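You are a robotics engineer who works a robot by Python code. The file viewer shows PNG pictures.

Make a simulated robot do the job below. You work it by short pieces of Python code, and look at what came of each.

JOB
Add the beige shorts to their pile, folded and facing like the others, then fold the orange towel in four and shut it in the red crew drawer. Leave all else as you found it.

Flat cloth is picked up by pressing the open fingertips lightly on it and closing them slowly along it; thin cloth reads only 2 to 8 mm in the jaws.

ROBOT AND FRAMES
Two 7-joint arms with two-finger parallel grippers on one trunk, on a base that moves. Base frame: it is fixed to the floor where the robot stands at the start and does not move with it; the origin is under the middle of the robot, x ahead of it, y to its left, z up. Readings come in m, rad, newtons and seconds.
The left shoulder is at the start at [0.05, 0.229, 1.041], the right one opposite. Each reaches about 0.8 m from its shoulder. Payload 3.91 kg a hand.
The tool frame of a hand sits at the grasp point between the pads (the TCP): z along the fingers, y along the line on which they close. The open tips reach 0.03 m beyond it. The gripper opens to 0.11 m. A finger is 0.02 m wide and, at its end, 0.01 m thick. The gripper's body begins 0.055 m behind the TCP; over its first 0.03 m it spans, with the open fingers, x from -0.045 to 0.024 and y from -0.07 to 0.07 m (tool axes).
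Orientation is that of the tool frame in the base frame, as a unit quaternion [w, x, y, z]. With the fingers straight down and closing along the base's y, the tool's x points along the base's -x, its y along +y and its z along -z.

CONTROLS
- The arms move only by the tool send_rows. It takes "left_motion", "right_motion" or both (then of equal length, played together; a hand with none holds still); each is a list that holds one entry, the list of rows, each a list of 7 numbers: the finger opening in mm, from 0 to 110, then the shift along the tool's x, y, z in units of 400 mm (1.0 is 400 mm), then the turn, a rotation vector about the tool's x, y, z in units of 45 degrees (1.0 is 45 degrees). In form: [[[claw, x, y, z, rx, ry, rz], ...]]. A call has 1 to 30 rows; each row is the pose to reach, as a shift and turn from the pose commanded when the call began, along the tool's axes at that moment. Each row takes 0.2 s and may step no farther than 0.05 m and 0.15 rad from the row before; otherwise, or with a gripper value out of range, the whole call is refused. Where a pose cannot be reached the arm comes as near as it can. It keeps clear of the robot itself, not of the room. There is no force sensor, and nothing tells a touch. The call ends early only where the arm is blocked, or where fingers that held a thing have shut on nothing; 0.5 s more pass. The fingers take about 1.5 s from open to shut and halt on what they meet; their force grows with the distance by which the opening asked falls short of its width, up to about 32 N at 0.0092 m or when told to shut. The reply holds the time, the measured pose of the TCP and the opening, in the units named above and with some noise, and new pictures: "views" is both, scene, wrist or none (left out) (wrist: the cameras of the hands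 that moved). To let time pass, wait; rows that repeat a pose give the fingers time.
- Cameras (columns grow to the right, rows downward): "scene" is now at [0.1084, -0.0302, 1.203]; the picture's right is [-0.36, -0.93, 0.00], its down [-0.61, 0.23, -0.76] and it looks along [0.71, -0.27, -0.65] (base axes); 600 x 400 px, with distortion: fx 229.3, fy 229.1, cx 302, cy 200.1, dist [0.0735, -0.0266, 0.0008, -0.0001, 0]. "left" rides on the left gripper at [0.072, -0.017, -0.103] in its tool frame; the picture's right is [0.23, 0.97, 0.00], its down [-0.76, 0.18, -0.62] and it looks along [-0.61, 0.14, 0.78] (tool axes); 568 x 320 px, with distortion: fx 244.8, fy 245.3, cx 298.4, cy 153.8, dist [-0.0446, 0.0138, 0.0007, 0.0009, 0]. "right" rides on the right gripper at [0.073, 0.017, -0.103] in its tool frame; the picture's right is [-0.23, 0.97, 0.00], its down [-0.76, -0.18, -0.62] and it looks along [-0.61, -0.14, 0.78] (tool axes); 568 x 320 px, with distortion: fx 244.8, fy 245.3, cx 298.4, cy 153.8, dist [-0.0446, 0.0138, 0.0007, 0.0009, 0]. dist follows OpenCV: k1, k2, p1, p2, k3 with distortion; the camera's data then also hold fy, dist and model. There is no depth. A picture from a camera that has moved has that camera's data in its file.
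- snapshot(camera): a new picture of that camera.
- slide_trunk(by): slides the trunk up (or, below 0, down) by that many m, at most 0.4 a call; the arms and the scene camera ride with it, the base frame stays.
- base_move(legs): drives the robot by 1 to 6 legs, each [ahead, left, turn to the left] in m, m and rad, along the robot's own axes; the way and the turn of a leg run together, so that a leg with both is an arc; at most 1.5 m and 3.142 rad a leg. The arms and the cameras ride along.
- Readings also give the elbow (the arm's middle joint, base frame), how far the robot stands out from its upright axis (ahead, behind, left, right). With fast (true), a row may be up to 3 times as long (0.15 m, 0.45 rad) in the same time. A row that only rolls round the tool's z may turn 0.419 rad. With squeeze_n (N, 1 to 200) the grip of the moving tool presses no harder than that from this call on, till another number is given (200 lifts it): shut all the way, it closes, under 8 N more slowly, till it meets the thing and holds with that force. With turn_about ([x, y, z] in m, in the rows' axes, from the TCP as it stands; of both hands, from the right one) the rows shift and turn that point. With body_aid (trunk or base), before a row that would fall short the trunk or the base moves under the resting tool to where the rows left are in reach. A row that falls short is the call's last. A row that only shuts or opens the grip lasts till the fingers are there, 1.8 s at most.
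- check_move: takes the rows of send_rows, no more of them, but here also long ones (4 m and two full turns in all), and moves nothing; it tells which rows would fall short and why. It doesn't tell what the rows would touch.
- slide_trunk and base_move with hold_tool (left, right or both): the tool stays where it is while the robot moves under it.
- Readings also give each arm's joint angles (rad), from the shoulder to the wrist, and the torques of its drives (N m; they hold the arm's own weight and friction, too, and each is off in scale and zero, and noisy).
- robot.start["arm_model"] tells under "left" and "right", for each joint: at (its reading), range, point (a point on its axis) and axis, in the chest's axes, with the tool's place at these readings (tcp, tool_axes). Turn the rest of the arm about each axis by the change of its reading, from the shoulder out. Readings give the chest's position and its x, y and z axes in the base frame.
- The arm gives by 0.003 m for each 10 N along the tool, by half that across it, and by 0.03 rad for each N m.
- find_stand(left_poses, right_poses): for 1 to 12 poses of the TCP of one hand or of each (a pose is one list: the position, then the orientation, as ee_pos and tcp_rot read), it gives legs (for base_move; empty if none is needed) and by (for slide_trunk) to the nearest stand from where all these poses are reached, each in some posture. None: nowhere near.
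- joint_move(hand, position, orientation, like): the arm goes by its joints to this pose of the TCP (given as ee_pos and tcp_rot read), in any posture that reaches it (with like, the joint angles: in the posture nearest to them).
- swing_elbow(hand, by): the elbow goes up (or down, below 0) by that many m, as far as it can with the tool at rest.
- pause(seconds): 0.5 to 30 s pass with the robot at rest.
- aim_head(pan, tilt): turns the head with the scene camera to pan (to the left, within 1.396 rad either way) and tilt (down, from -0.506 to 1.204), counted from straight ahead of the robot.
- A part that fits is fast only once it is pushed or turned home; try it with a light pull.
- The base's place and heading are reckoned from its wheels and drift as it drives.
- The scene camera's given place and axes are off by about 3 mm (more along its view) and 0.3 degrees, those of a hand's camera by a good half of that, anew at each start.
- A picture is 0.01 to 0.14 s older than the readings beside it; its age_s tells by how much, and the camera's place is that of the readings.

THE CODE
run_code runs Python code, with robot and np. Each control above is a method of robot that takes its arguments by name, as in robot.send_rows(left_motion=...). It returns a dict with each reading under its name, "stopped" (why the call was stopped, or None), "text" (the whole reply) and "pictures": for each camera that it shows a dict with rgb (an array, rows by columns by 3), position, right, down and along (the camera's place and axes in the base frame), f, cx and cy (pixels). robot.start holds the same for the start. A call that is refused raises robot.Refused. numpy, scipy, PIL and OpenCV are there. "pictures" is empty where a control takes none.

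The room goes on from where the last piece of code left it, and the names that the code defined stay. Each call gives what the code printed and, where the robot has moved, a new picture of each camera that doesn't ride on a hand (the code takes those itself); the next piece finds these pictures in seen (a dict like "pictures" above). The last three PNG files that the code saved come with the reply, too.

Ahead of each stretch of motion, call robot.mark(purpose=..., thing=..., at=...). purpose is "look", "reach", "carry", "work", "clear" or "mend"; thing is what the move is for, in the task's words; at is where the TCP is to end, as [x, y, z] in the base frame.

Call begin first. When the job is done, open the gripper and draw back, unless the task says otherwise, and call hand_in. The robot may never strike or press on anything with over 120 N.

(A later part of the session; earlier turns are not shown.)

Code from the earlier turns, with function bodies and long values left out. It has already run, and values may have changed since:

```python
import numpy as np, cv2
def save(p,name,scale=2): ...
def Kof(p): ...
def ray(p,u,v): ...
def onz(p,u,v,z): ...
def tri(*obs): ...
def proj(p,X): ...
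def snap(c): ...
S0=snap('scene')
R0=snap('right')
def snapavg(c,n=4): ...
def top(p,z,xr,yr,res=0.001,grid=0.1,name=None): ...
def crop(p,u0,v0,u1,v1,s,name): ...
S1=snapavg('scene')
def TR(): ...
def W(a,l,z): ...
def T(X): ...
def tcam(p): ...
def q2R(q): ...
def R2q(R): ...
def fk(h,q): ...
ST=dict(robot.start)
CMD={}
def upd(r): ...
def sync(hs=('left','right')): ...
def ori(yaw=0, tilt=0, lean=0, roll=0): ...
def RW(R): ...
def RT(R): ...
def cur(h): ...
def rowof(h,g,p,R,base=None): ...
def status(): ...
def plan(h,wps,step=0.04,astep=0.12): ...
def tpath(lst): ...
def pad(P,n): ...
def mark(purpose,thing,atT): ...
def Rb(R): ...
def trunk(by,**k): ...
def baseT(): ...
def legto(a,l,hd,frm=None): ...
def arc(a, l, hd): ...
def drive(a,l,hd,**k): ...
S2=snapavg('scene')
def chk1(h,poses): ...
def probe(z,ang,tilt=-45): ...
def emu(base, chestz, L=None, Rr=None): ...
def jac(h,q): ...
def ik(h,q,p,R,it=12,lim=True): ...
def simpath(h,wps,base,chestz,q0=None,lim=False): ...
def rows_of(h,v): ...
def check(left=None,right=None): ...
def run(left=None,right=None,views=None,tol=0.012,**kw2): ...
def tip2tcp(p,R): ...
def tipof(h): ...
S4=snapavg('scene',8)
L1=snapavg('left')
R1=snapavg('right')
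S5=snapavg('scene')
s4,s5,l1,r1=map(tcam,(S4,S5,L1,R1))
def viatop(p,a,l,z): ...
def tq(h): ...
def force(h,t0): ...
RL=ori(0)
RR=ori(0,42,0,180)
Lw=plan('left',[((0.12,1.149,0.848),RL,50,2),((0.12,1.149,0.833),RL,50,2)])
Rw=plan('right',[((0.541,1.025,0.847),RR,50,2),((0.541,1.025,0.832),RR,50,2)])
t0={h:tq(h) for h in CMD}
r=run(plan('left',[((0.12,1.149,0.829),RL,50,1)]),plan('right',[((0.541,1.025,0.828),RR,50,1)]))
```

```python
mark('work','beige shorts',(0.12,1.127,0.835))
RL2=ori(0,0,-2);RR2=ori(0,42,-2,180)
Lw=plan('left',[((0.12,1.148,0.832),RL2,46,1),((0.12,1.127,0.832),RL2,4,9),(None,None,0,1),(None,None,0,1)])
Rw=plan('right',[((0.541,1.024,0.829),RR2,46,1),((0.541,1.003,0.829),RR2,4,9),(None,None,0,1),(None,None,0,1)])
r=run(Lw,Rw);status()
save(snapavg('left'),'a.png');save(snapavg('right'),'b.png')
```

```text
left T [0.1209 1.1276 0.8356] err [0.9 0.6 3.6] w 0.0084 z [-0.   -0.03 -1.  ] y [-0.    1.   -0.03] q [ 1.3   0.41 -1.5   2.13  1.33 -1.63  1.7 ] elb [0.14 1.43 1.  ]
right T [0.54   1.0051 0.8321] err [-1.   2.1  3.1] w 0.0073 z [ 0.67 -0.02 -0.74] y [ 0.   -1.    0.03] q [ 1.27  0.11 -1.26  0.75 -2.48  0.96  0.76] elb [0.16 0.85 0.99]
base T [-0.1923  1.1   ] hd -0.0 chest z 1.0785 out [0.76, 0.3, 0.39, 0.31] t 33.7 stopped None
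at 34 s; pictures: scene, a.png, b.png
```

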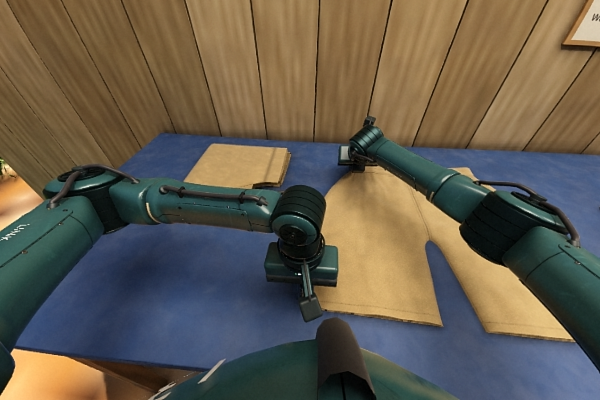

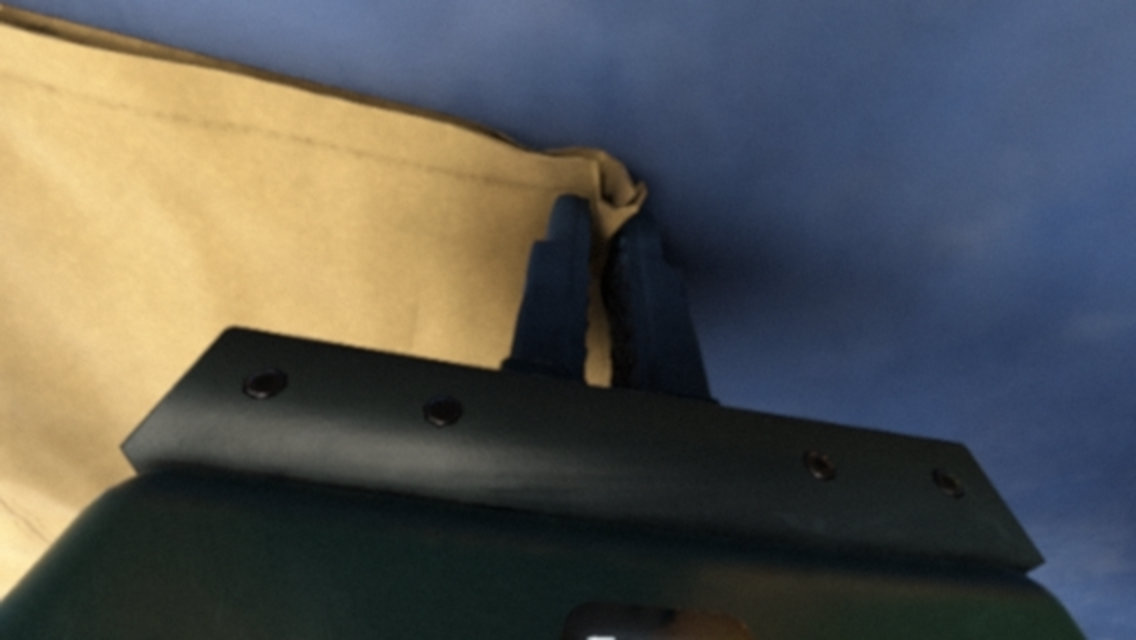

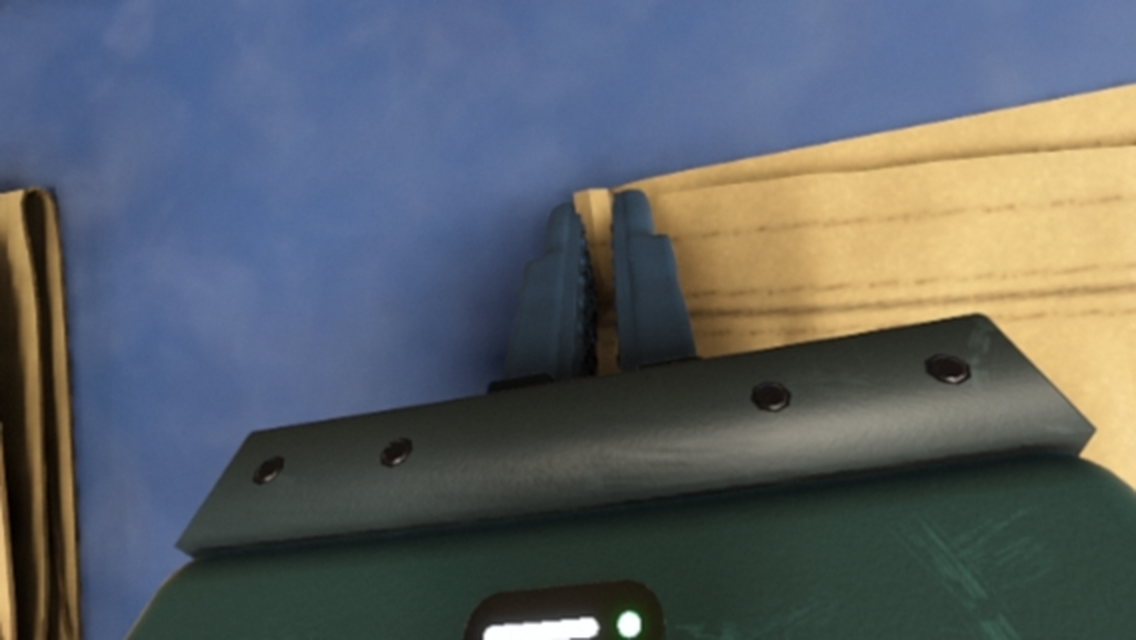

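```python
def tplan(h,wps,**k):
    # waypoints given for the fingertip centre
    out=[];R0=cur(h)[1]
    for w in wps:
        p,R,g,n=(list(w)+[None]*4)[:4];R=R0 if R is None else R;R0=R
        out.append((None if p is None else tip2tcp(p,R),R,g,n))
    return plan(h,out,**k)
mark('work','beige shorts',(0.125,1.02,1.02))
Lw=tplan('left',[((0.12,1.118,0.85),ori(0),0,3),((0.122,1.08,0.93),ori(0),0,4),((0.125,1.02,0.995),ori(0,0,3),0,4)])
Rw=tplan('right',[((0.56,0.998,0.83),ori(0,42,0,180),0,3),((0.558,0.985,0.862),ori(0,42,0,180),0,4),((0.555,0.968,0.887),ori(0,42,3,180),0,4)])
if check(Lw,Rw): r=run(Lw,Rw)
status()
save(snapavg('left'),'a.png');save(snapavg('right'),'b.png');save(snapavg('scene'),'c.png')
```

```text
11 rows: every row is in reach
left T [0.1254 1.018  1.0231] err [ 0.4 -0.5 -1.9] w 0.0063 z [-0.    0.05 -1.  ] y [0.   1.   0.05] q [ 1.85 -0.01 -1.4   1.68  1.88 -1.75  1.74] elb [0.16 1.3  1.17]
right T [0.5349 0.966  0.9074] err [-0.  -0.8 -1.9] w 0.007 z [ 0.66  0.05 -0.75] y [ 0.   -1.   -0.06] q [ 1.33  0.28 -1.17  0.97 -2.36  1.09  0.71] elb [0.15 0.8  1.02]
base T [-0.1923  1.1   ] hd -0.0 chest z 1.0799 out [0.75, 0.3, 0.3, 0.37] t 36.4 stopped None
at 38 s; pictures: scene, a.png, b.png, c.png
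```

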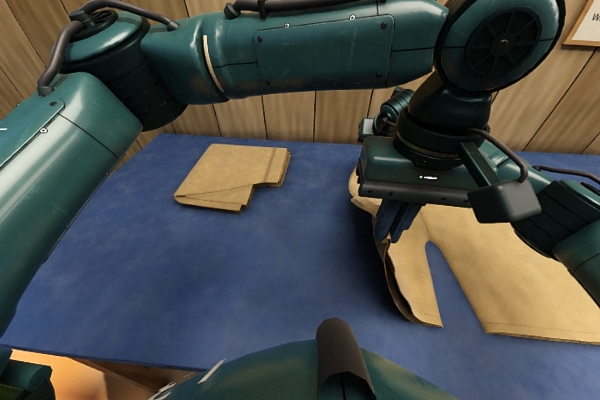

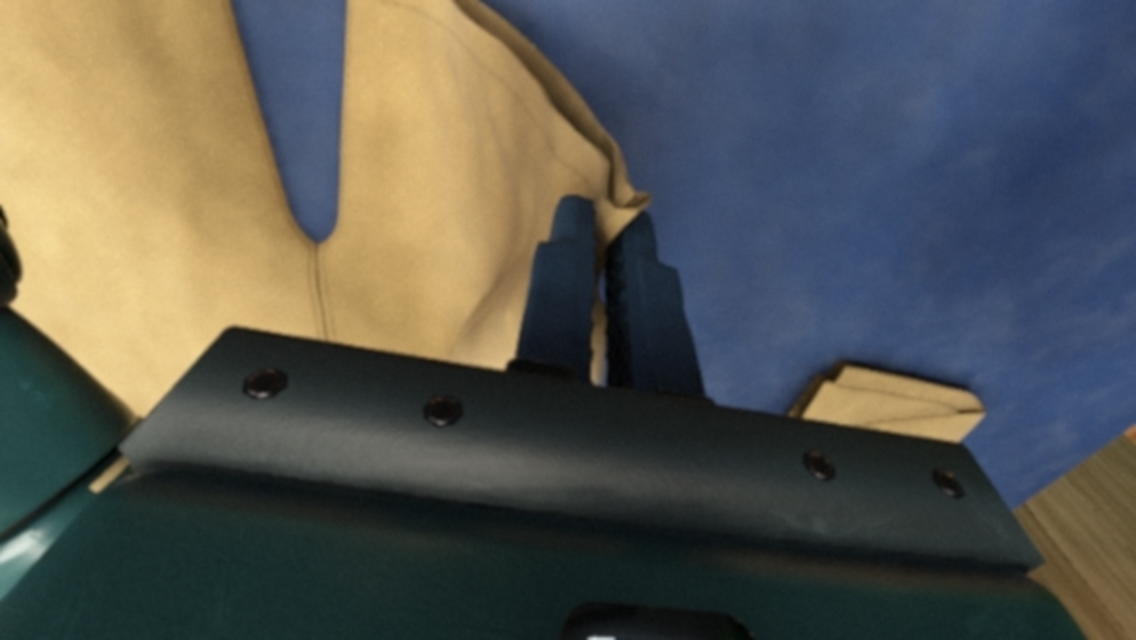

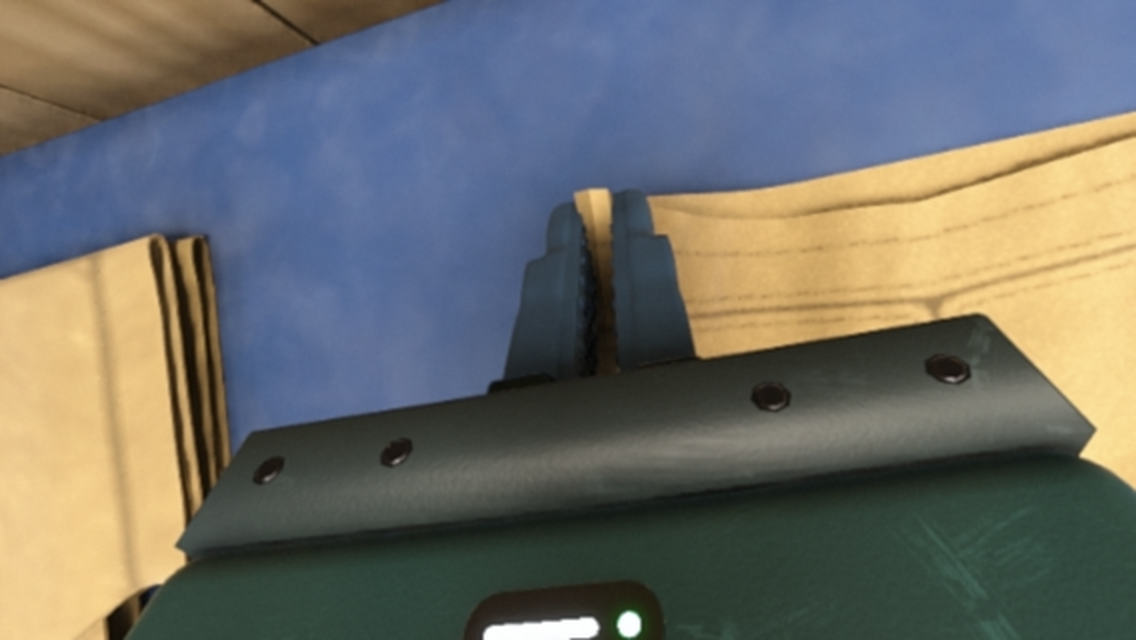

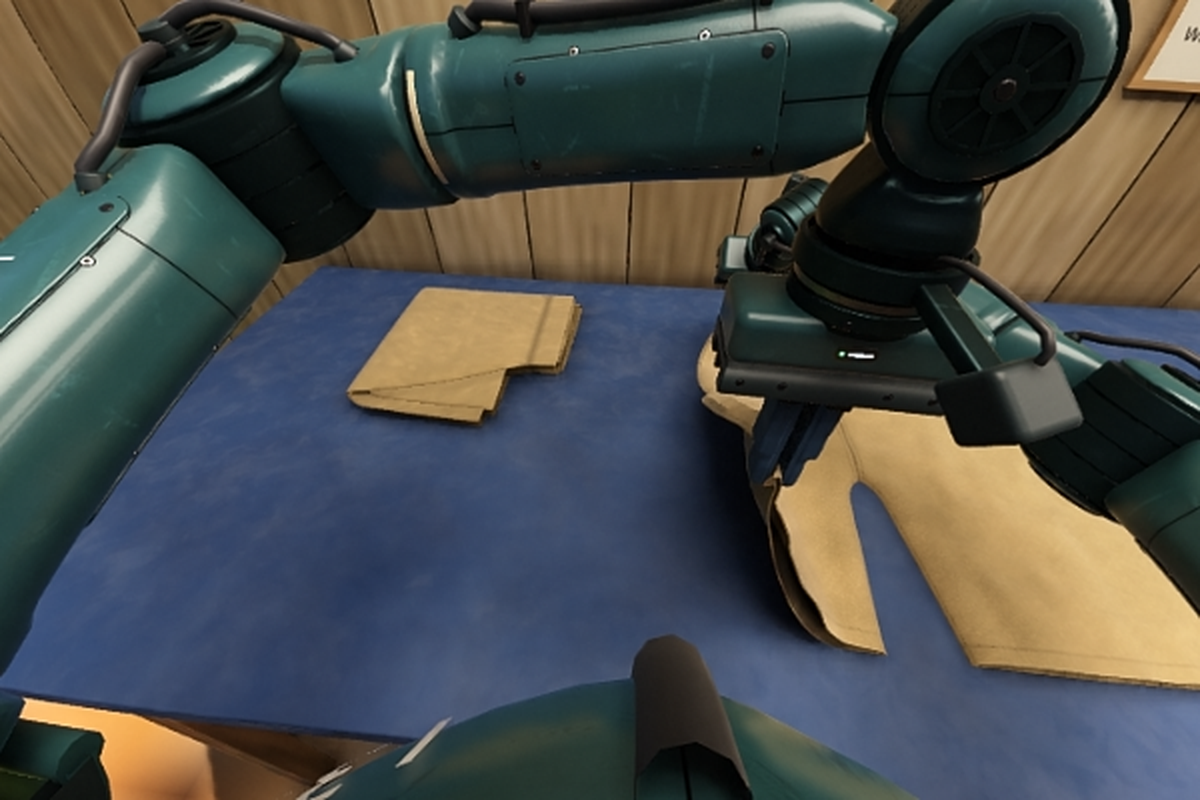

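```python
mark('work','beige shorts',(0.125,0.78,1.02))
b=baseT();drive(b[0],b[1]-0.235,0)
status()
save(snapavg('left'),'a.png');save(snapavg('right'),'b.png');save(snapavg('scene'),'c.png')
```

```text
None [-0.1938  0.8591 -0.0073]
left T [0.1246 0.7759 1.0228] err [0. 0. 0.] w 0.0063 z [-0.    0.05 -1.  ] y [0.   1.   0.05] q [ 1.85 -0.01 -1.4   1.68  1.88 -1.75  1.74] elb [0.16 1.06 1.17]
right T [0.5339 0.7227 0.907 ] err [0. 0. 0.] w 0.007 z [ 0.66  0.04 -0.75] y [-0.   -1.   -0.06] q [ 1.33  0.28 -1.17  0.97 -2.36  1.09  0.71] elb [0.15 0.56 1.02]
base T [-0.1938  0.8591] hd -0.4 chest z 1.0797 out [0.75, 0.3, 0.3, 0.37] t 41.0 stopped None
at 42 s; pictures: scene, a.png, b.png, c.png
```

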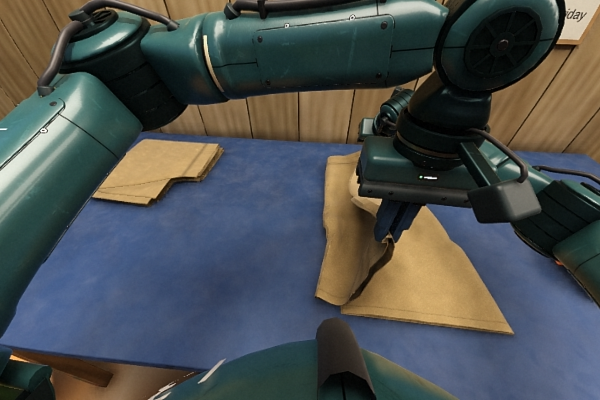

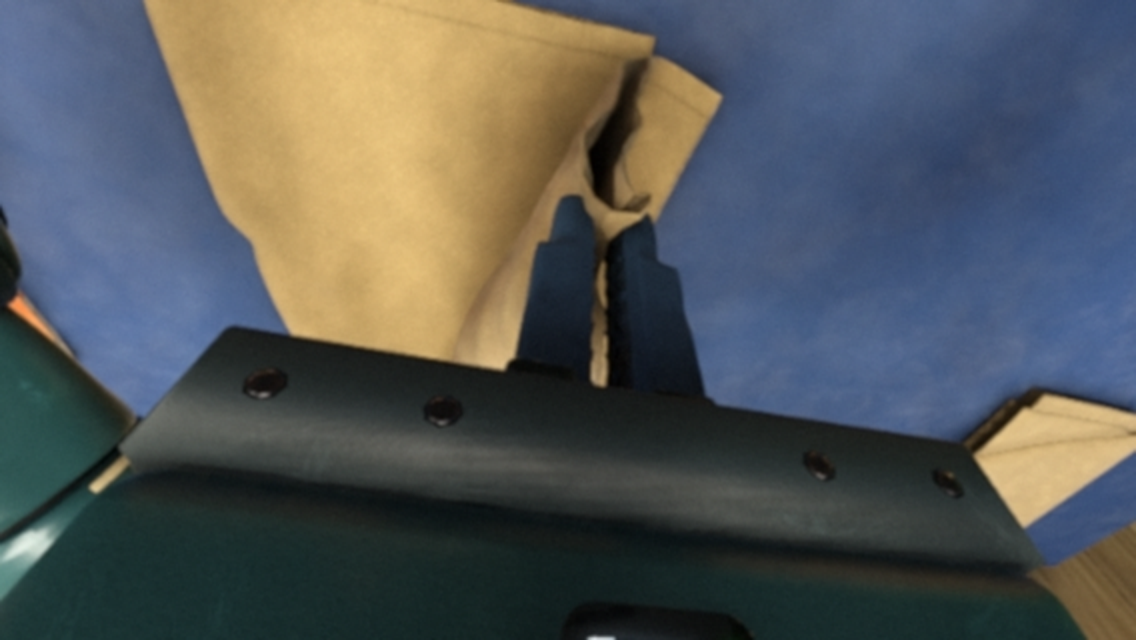

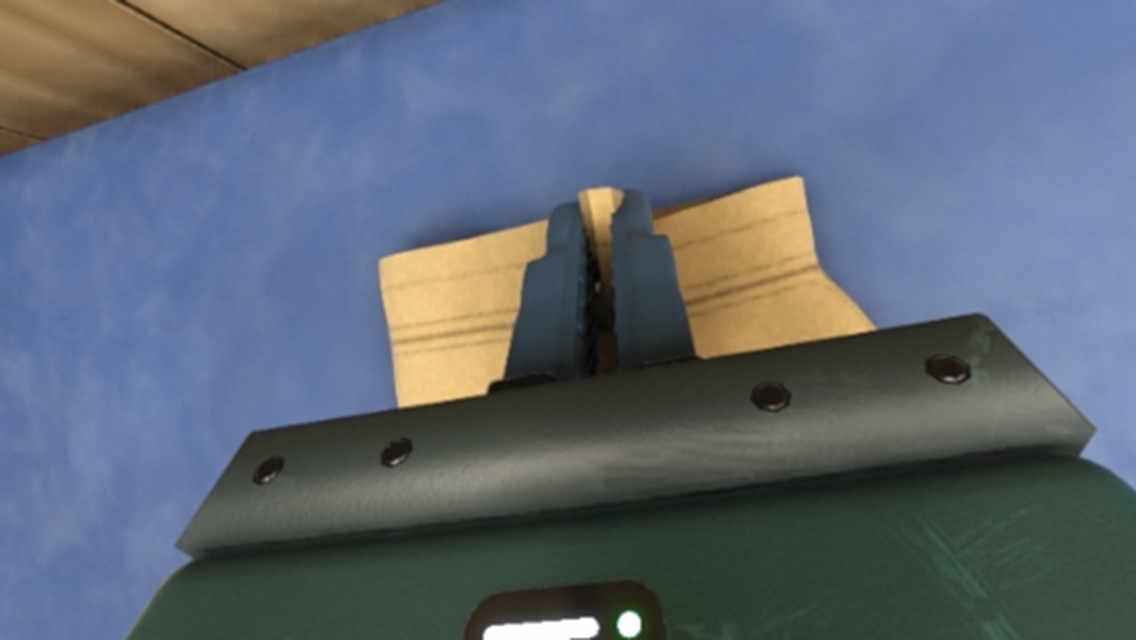

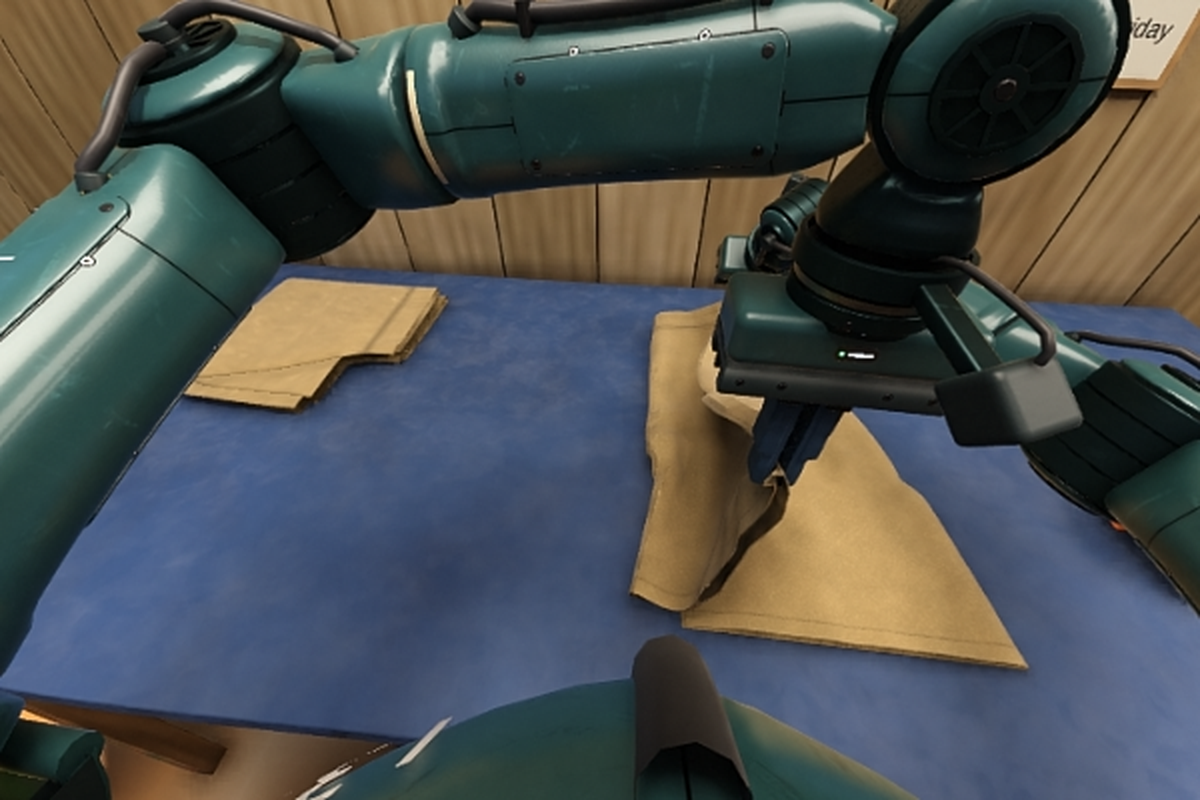

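```python
r2,l2,s6=map(tcam,(snapavg('right'),snapavg('left'),snapavg('scene')))
print('right waist corner',onz(r2,401,88.5,0.822),'seam',onz(r2,409,132,0.812),'fold',onz(r2,190,130,0.82))
print('hem corner',onz(s6,513.5,334,0.805),onz(s6,341,313,0.805),onz(s6,315,297,0.808),onz(l2,327,18,0.805))
def bodylow(p,R,tip=True):
    c=tip2tcp(p,R) if tip else np.array(p)
    pts=[(x,y,z) for x in(-0.045,0.024) for y in(-0.07,0.07) for z in(-0.055,-0.085)]+[(x,y,z) for x in(0.06,0.095) for y in(-0.04,0.04) for z in(-0.085,-0.125)]
    return (c+R.apply(pts))[:,2].min()
for ln in [10,20,30]: print(ln,bodylow((0,0,0.825),ori(0,42,ln,180)))
Lw=tplan('left',[((0.115,0.73,0.975),ori(0,0,5),0,4),((0.115,0.69,0.94),ori(0,0,5),0,4)])
Rw=tplan('right',[((0.558,0.703,0.86),ori(0,42,15,180),0,4),((0.56,0.688,0.828),ori(0,42,25,180),0,4)])
check(Lw,Rw)
Lw2=tplan('left',[((0.115,0.70,0.94),ori(0,5,5),0,4),((0.117,0.63,0.88),ori(0,15,5),0,4),((0.12,0.575,0.82),ori(0,25,5),0,4)])
check(Lw2,Rw)
```

```text
right waist corner [0.5712 0.6487 0.822 ] seam [0.5359 0.6472 0.812 ] fold [0.5777 0.8455 0.82  ]
hem corner [0.0937 0.5313 0.805 ] [0.0949 0.8127 0.805 ] [0.1172 0.8606 0.808 ] [0.0951 0.8167 0.805 ]
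10 0.8453988589499051
20 0.832121476013508
30 0.8186277106320814
8 rows: every row is in reach
12 rows: left hand would fall short: row 6, 7, 8, 9, 10, 11, 12 (row 6: the arm would meet the other arm; short by 0.004 m and 0.0 rad; no clear posture reaches the last pose from here; it does with the base -0.141 m ahead and -0.141 to the left; with body_aid the robot looks for a place from which the rows are in reach)
at 42 s; pictures: scene
```

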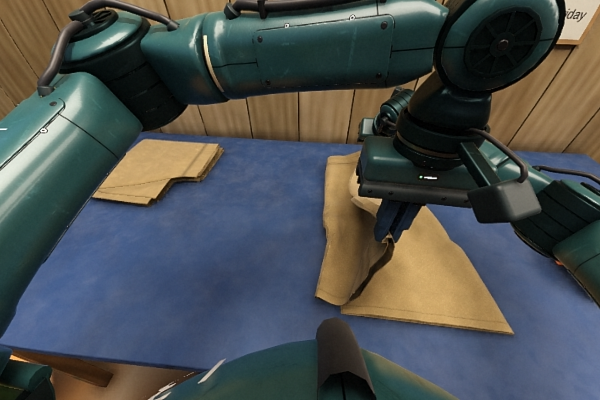

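```python
mark('work','beige shorts',(0.54,0.68,0.85))
r=run(Lw,Rw);status()
save(snapavg('left'),'a.png');save(snapavg('right'),'b.png');save(snapavg('scene'),'c.png')
```

```text
left T [0.1148 0.6886 0.9699] err [-0.2  1.2  0. ] w 0.0063 z [-0.    0.08 -1.  ] y [0.   1.   0.08] q [ 1.79 -0.31 -1.5   1.39  1.79 -1.69  1.72] elb [0.14 0.97 1.14]
right T [0.5396 0.679  0.8484] err [-0.3  0.4  0.2] w 0.0073 z [ 0.67  0.31 -0.67] y [ 0.   -0.91 -0.42] q [ 1.14  0.4  -0.99  0.92 -2.07  0.8   0.53] elb [0.13 0.52 0.97]
base T [-0.1937  0.8595] hd -0.4 chest z 1.08 out [0.76, 0.3, 0.3, 0.4] t 44.2 stopped None
at 45 s; pictures: scene, a.png, b.png, c.png
```

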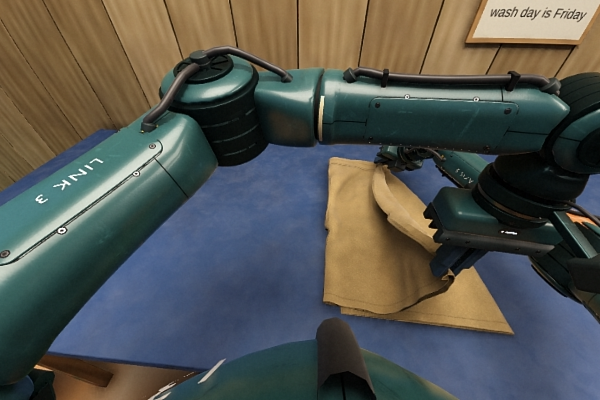

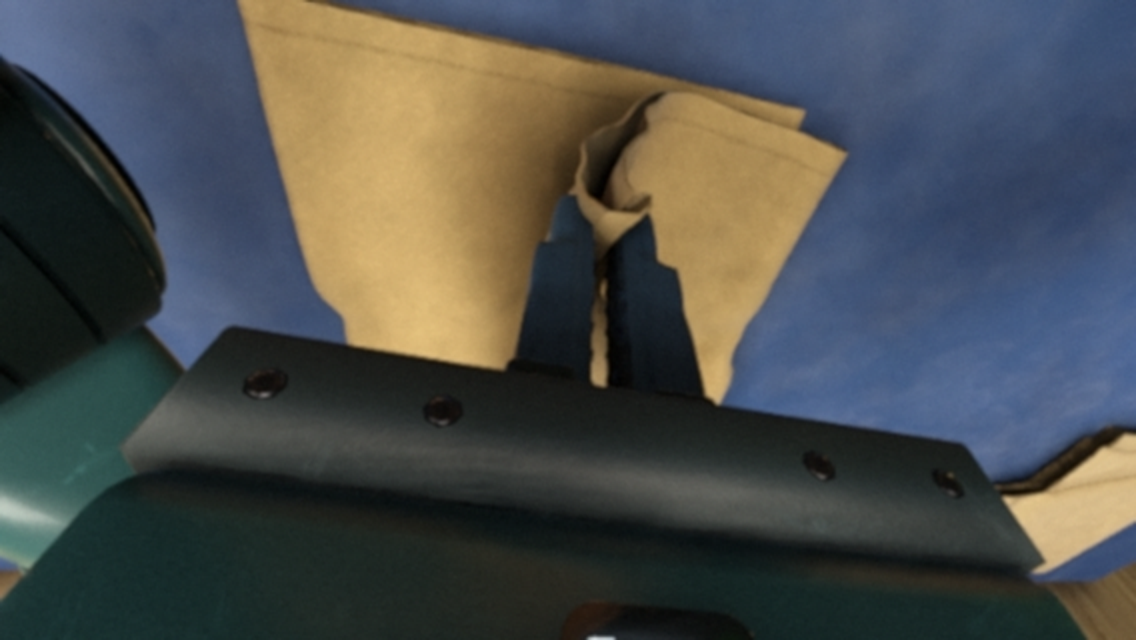

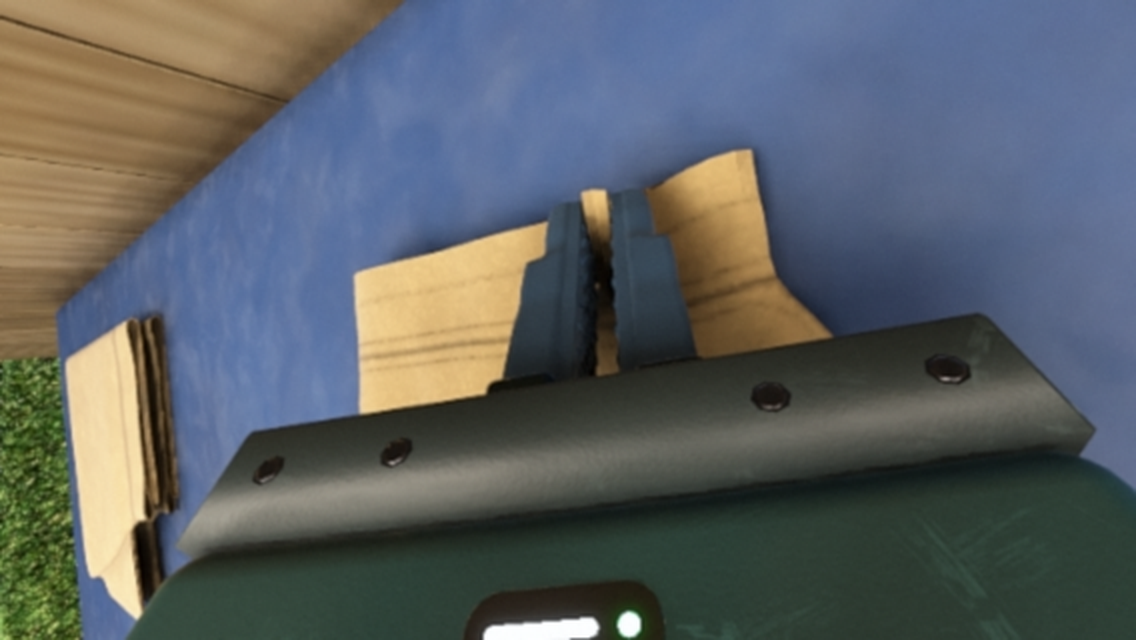

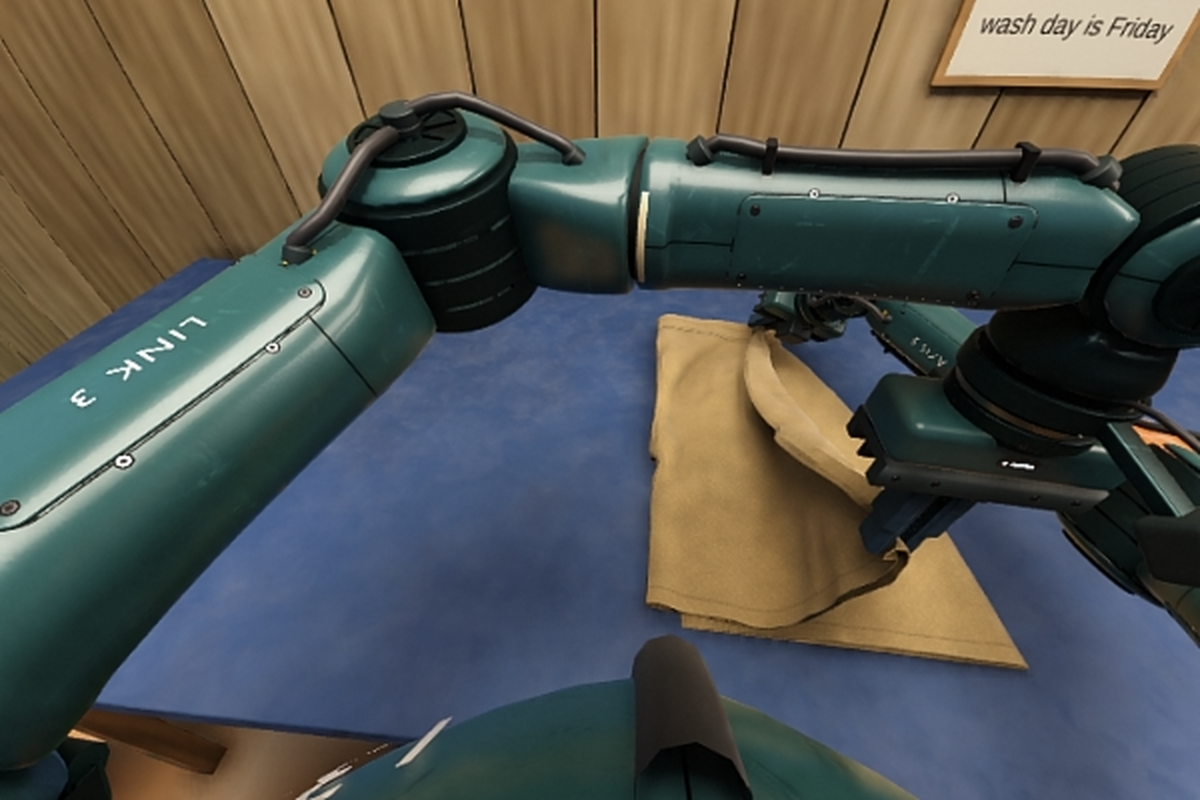

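```python
mark('clear','beige shorts',(0.33,0.42,0.98))
Rw=tplan('right',[((0.56,0.686,0.831),None,14,2),((0.56,0.675,0.836),None,28,2),((0.557,0.645,0.85),None,34,3),((0.54,0.60,0.89),ori(0,40,20,180),40,3),((0.36,0.42,0.96),ori(0,15,5,180),70,8)])
if check(None,Rw): r=run(None,Rw)
status()
save(snapavg('left'),'a.png');save(snapavg('scene'),'c.png')
```

```text
18 rows: every row is in reach
left T [0.1153 0.6885 0.9696] err [ 0.3  1.2 -0.3] w 0.0063 z [-0.    0.08 -1.  ] y [0.   1.   0.08] q [ 1.79 -0.31 -1.5   1.39  1.79 -1.69  1.72] elb [0.14 0.97 1.14]
right T [0.3528 0.419  0.9889] err [0.6 1.5 0. ] w 0.0696 z [ 0.26  0.08 -0.96] y [ 0.   -1.   -0.08] q [ 1.38  1.03 -0.96  1.3  -1.76  1.7   0.2 ] elb [0.03 0.37 1.06]
base T [-0.1937  0.8595] hd -0.4 chest z 1.0799 out [0.62, 0.3, 0.3, 0.55] t 49.0 stopped None
at 49 s; pictures: scene, a.png, c.png
```

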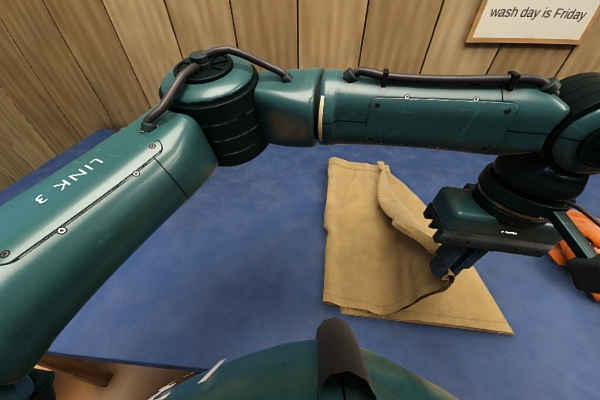

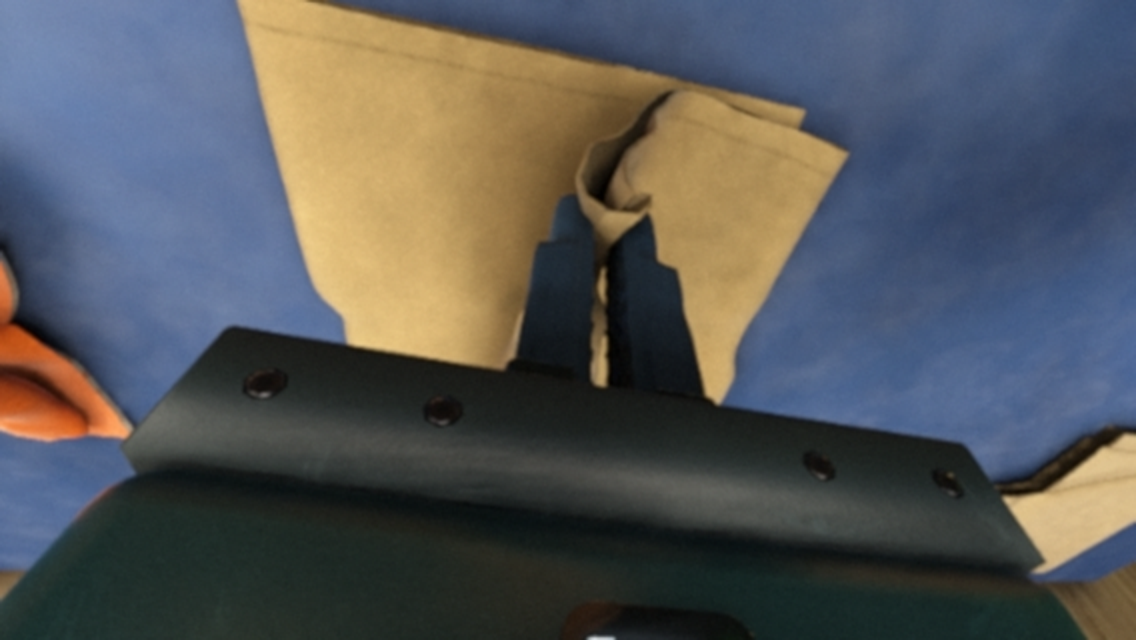

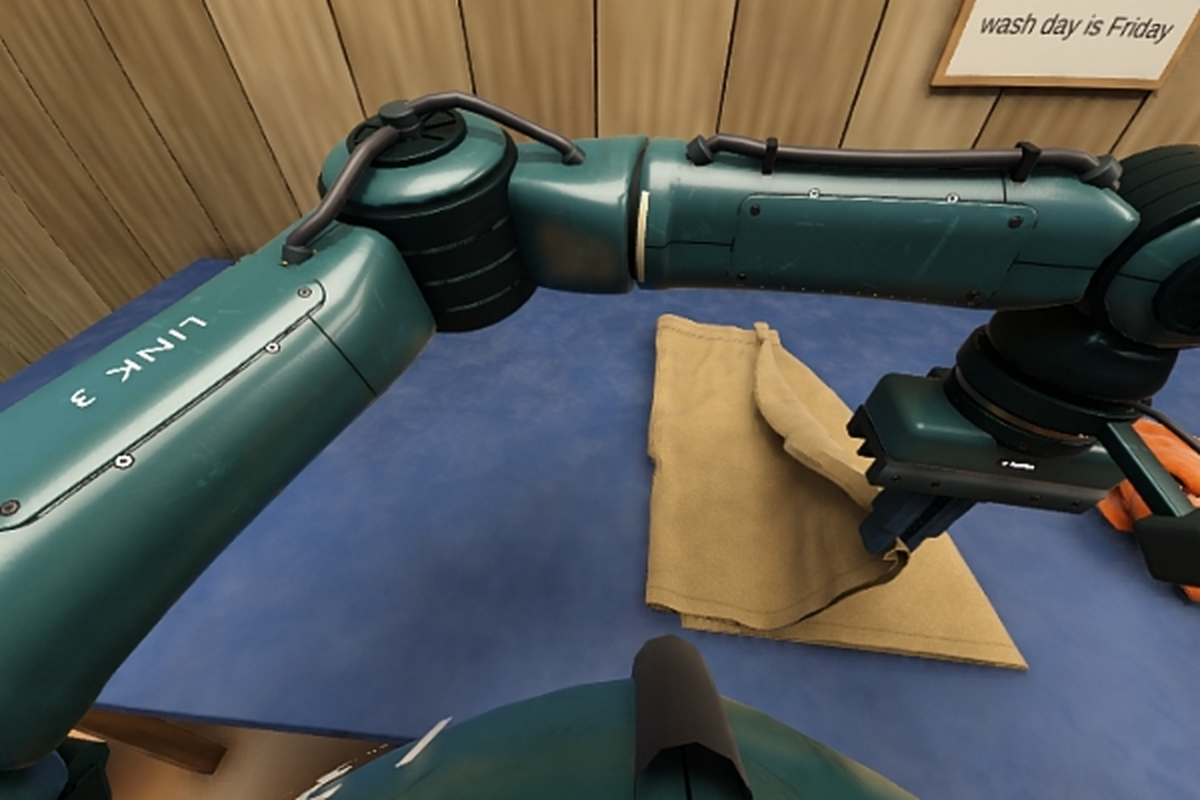

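```python
mark('work','beige shorts',(0.115,0.55,0.845))
b=baseT();drive(-0.192,b[1]-0.09,0)
print(tipof('left'))
Lw=tplan('left',[((0.112,0.575,0.88),ori(0,5,20),0,4),((0.108,0.553,0.835),ori(0,10,35),0,4),((0.11,0.55,0.822),ori(0,10,40),0,2)])
print(bodylow((0,0,0.822),ori(0,10,40)))
if check(Lw): r=run(Lw)
status()
save(snapavg('left'),'a.png');save(snapavg('scene'),'c.png');save(snapavg('right'),'b.png')
```

```text
None [-0.1895  0.7711 -0.0033]
[0.1176 0.6052 0.9398]
0.8379368870770311
10 rows: left hand would fall short: row 2, 3, 4, 5, 6, 7, 8, 9, 10 (row 2: joint 2 at its end (1 is at the shoulder); short by 0.013 m and 0.052 rad; no clear posture reaches the last pose from here; it does with the base 0.0 m ahead and -0.2 to the left; with body_aid the robot looks for a place from which the rows are in reach)
left T [0.1177 0.6026 0.9697] err [0. 0. 0.] w 0.0063 z [-0.    0.08 -1.  ] y [-0.    1.    0.08] q [ 1.79 -0.31 -1.5   1.39  1.79 -1.69  1.72] elb [0.14 0.89 1.14]
right T [0.3569 0.3344 0.9888] err [0. 0. 0.] w 0.0696 z [ 0.26  0.08 -0.96] y [ 0.01 -1.   -0.09] q [ 1.38  1.04 -0.96  1.31 -1.76  1.7   0.21] elb [0.03 0.28 1.06]
base T [-0.1895  0.7711] hd -0.2 chest z 1.0799 out [0.62, 0.3, 0.3, 0.55] t 51.0 stopped None
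at 52 s; pictures: scene, a.png, c.png, b.png
```

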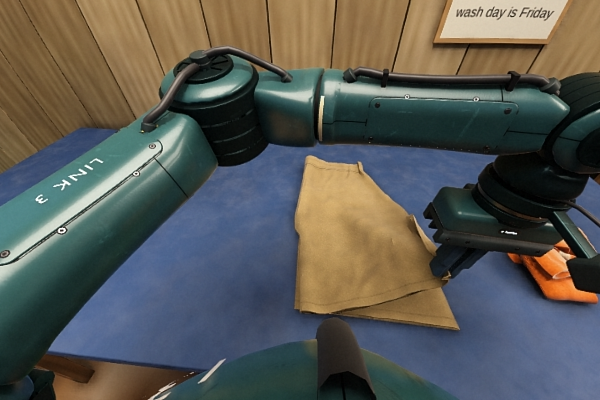

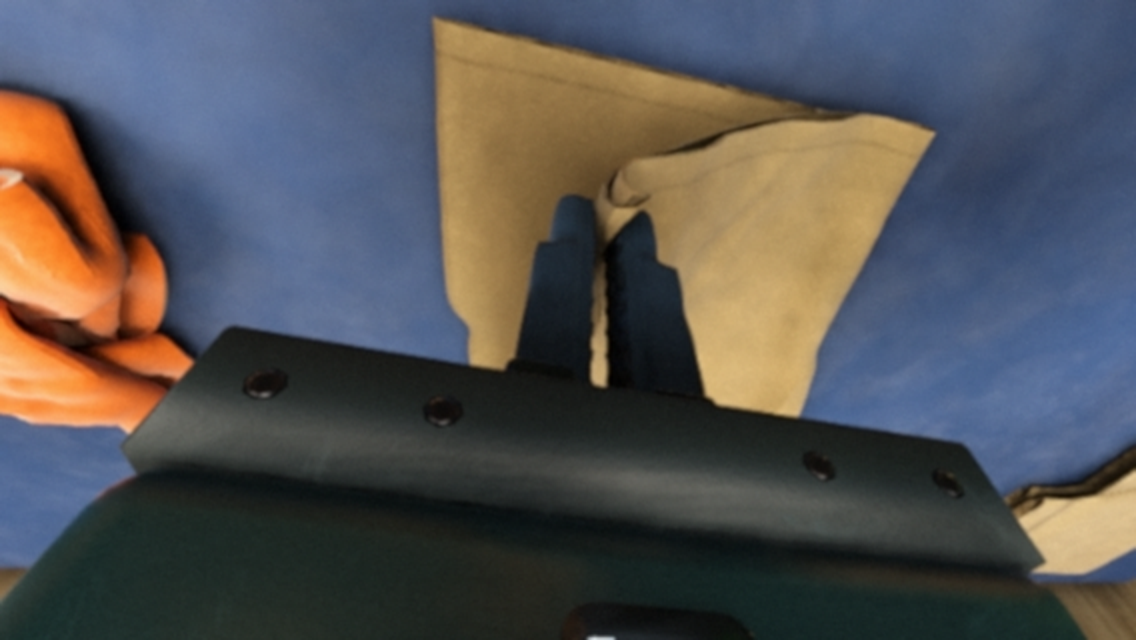

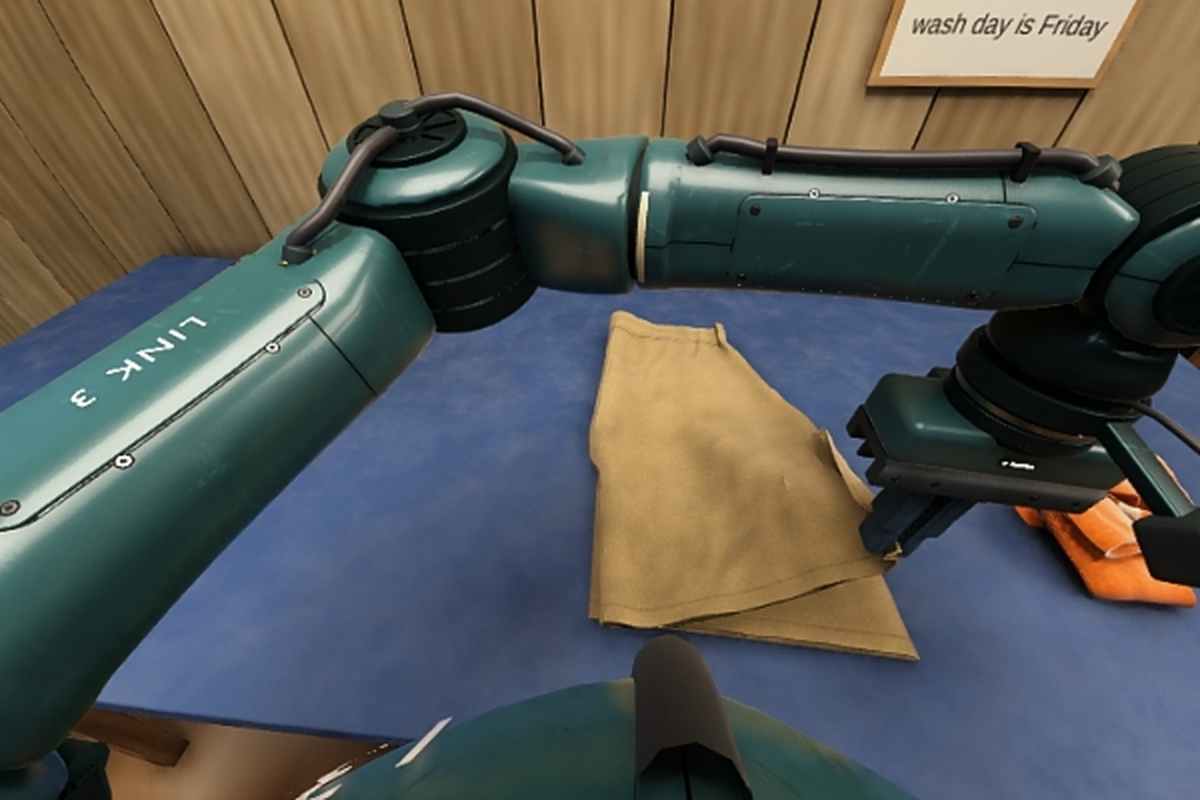

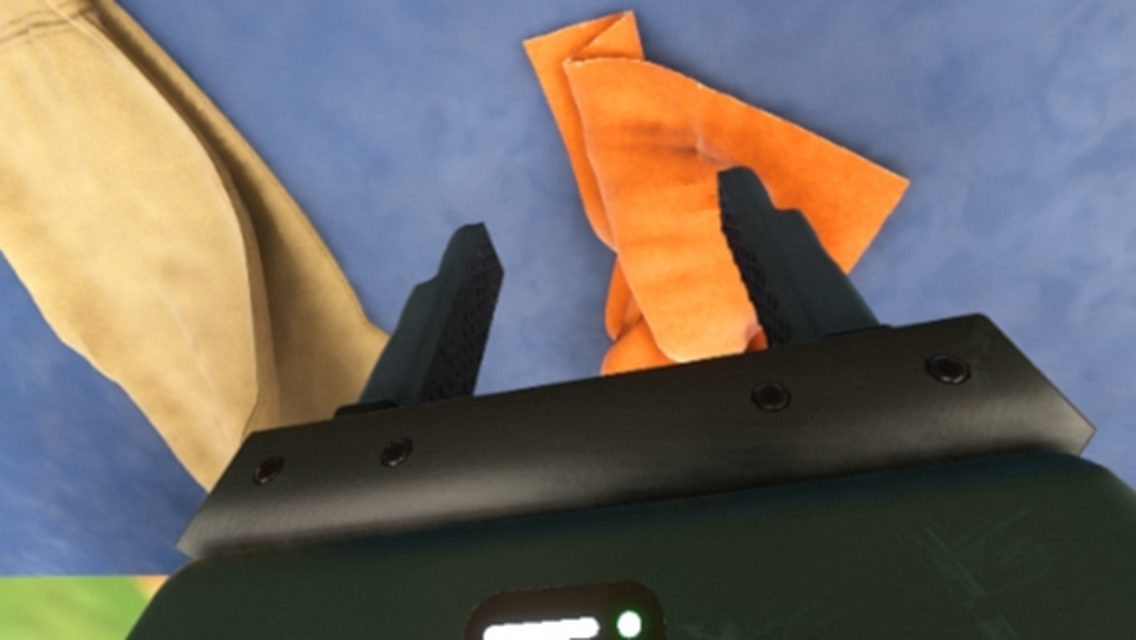

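```python
s0,s1,s2,r0=map(tcam,(S0,S1,S2,R0))
crop(S2,295,270,455,380,8,'a.png');crop(S1,320,235,480,335,8,'b.png');crop(S0,180,175,350,230,8,'c.png')
```

```text
at 52 s; pictures: a.png, b.png, c.png
```

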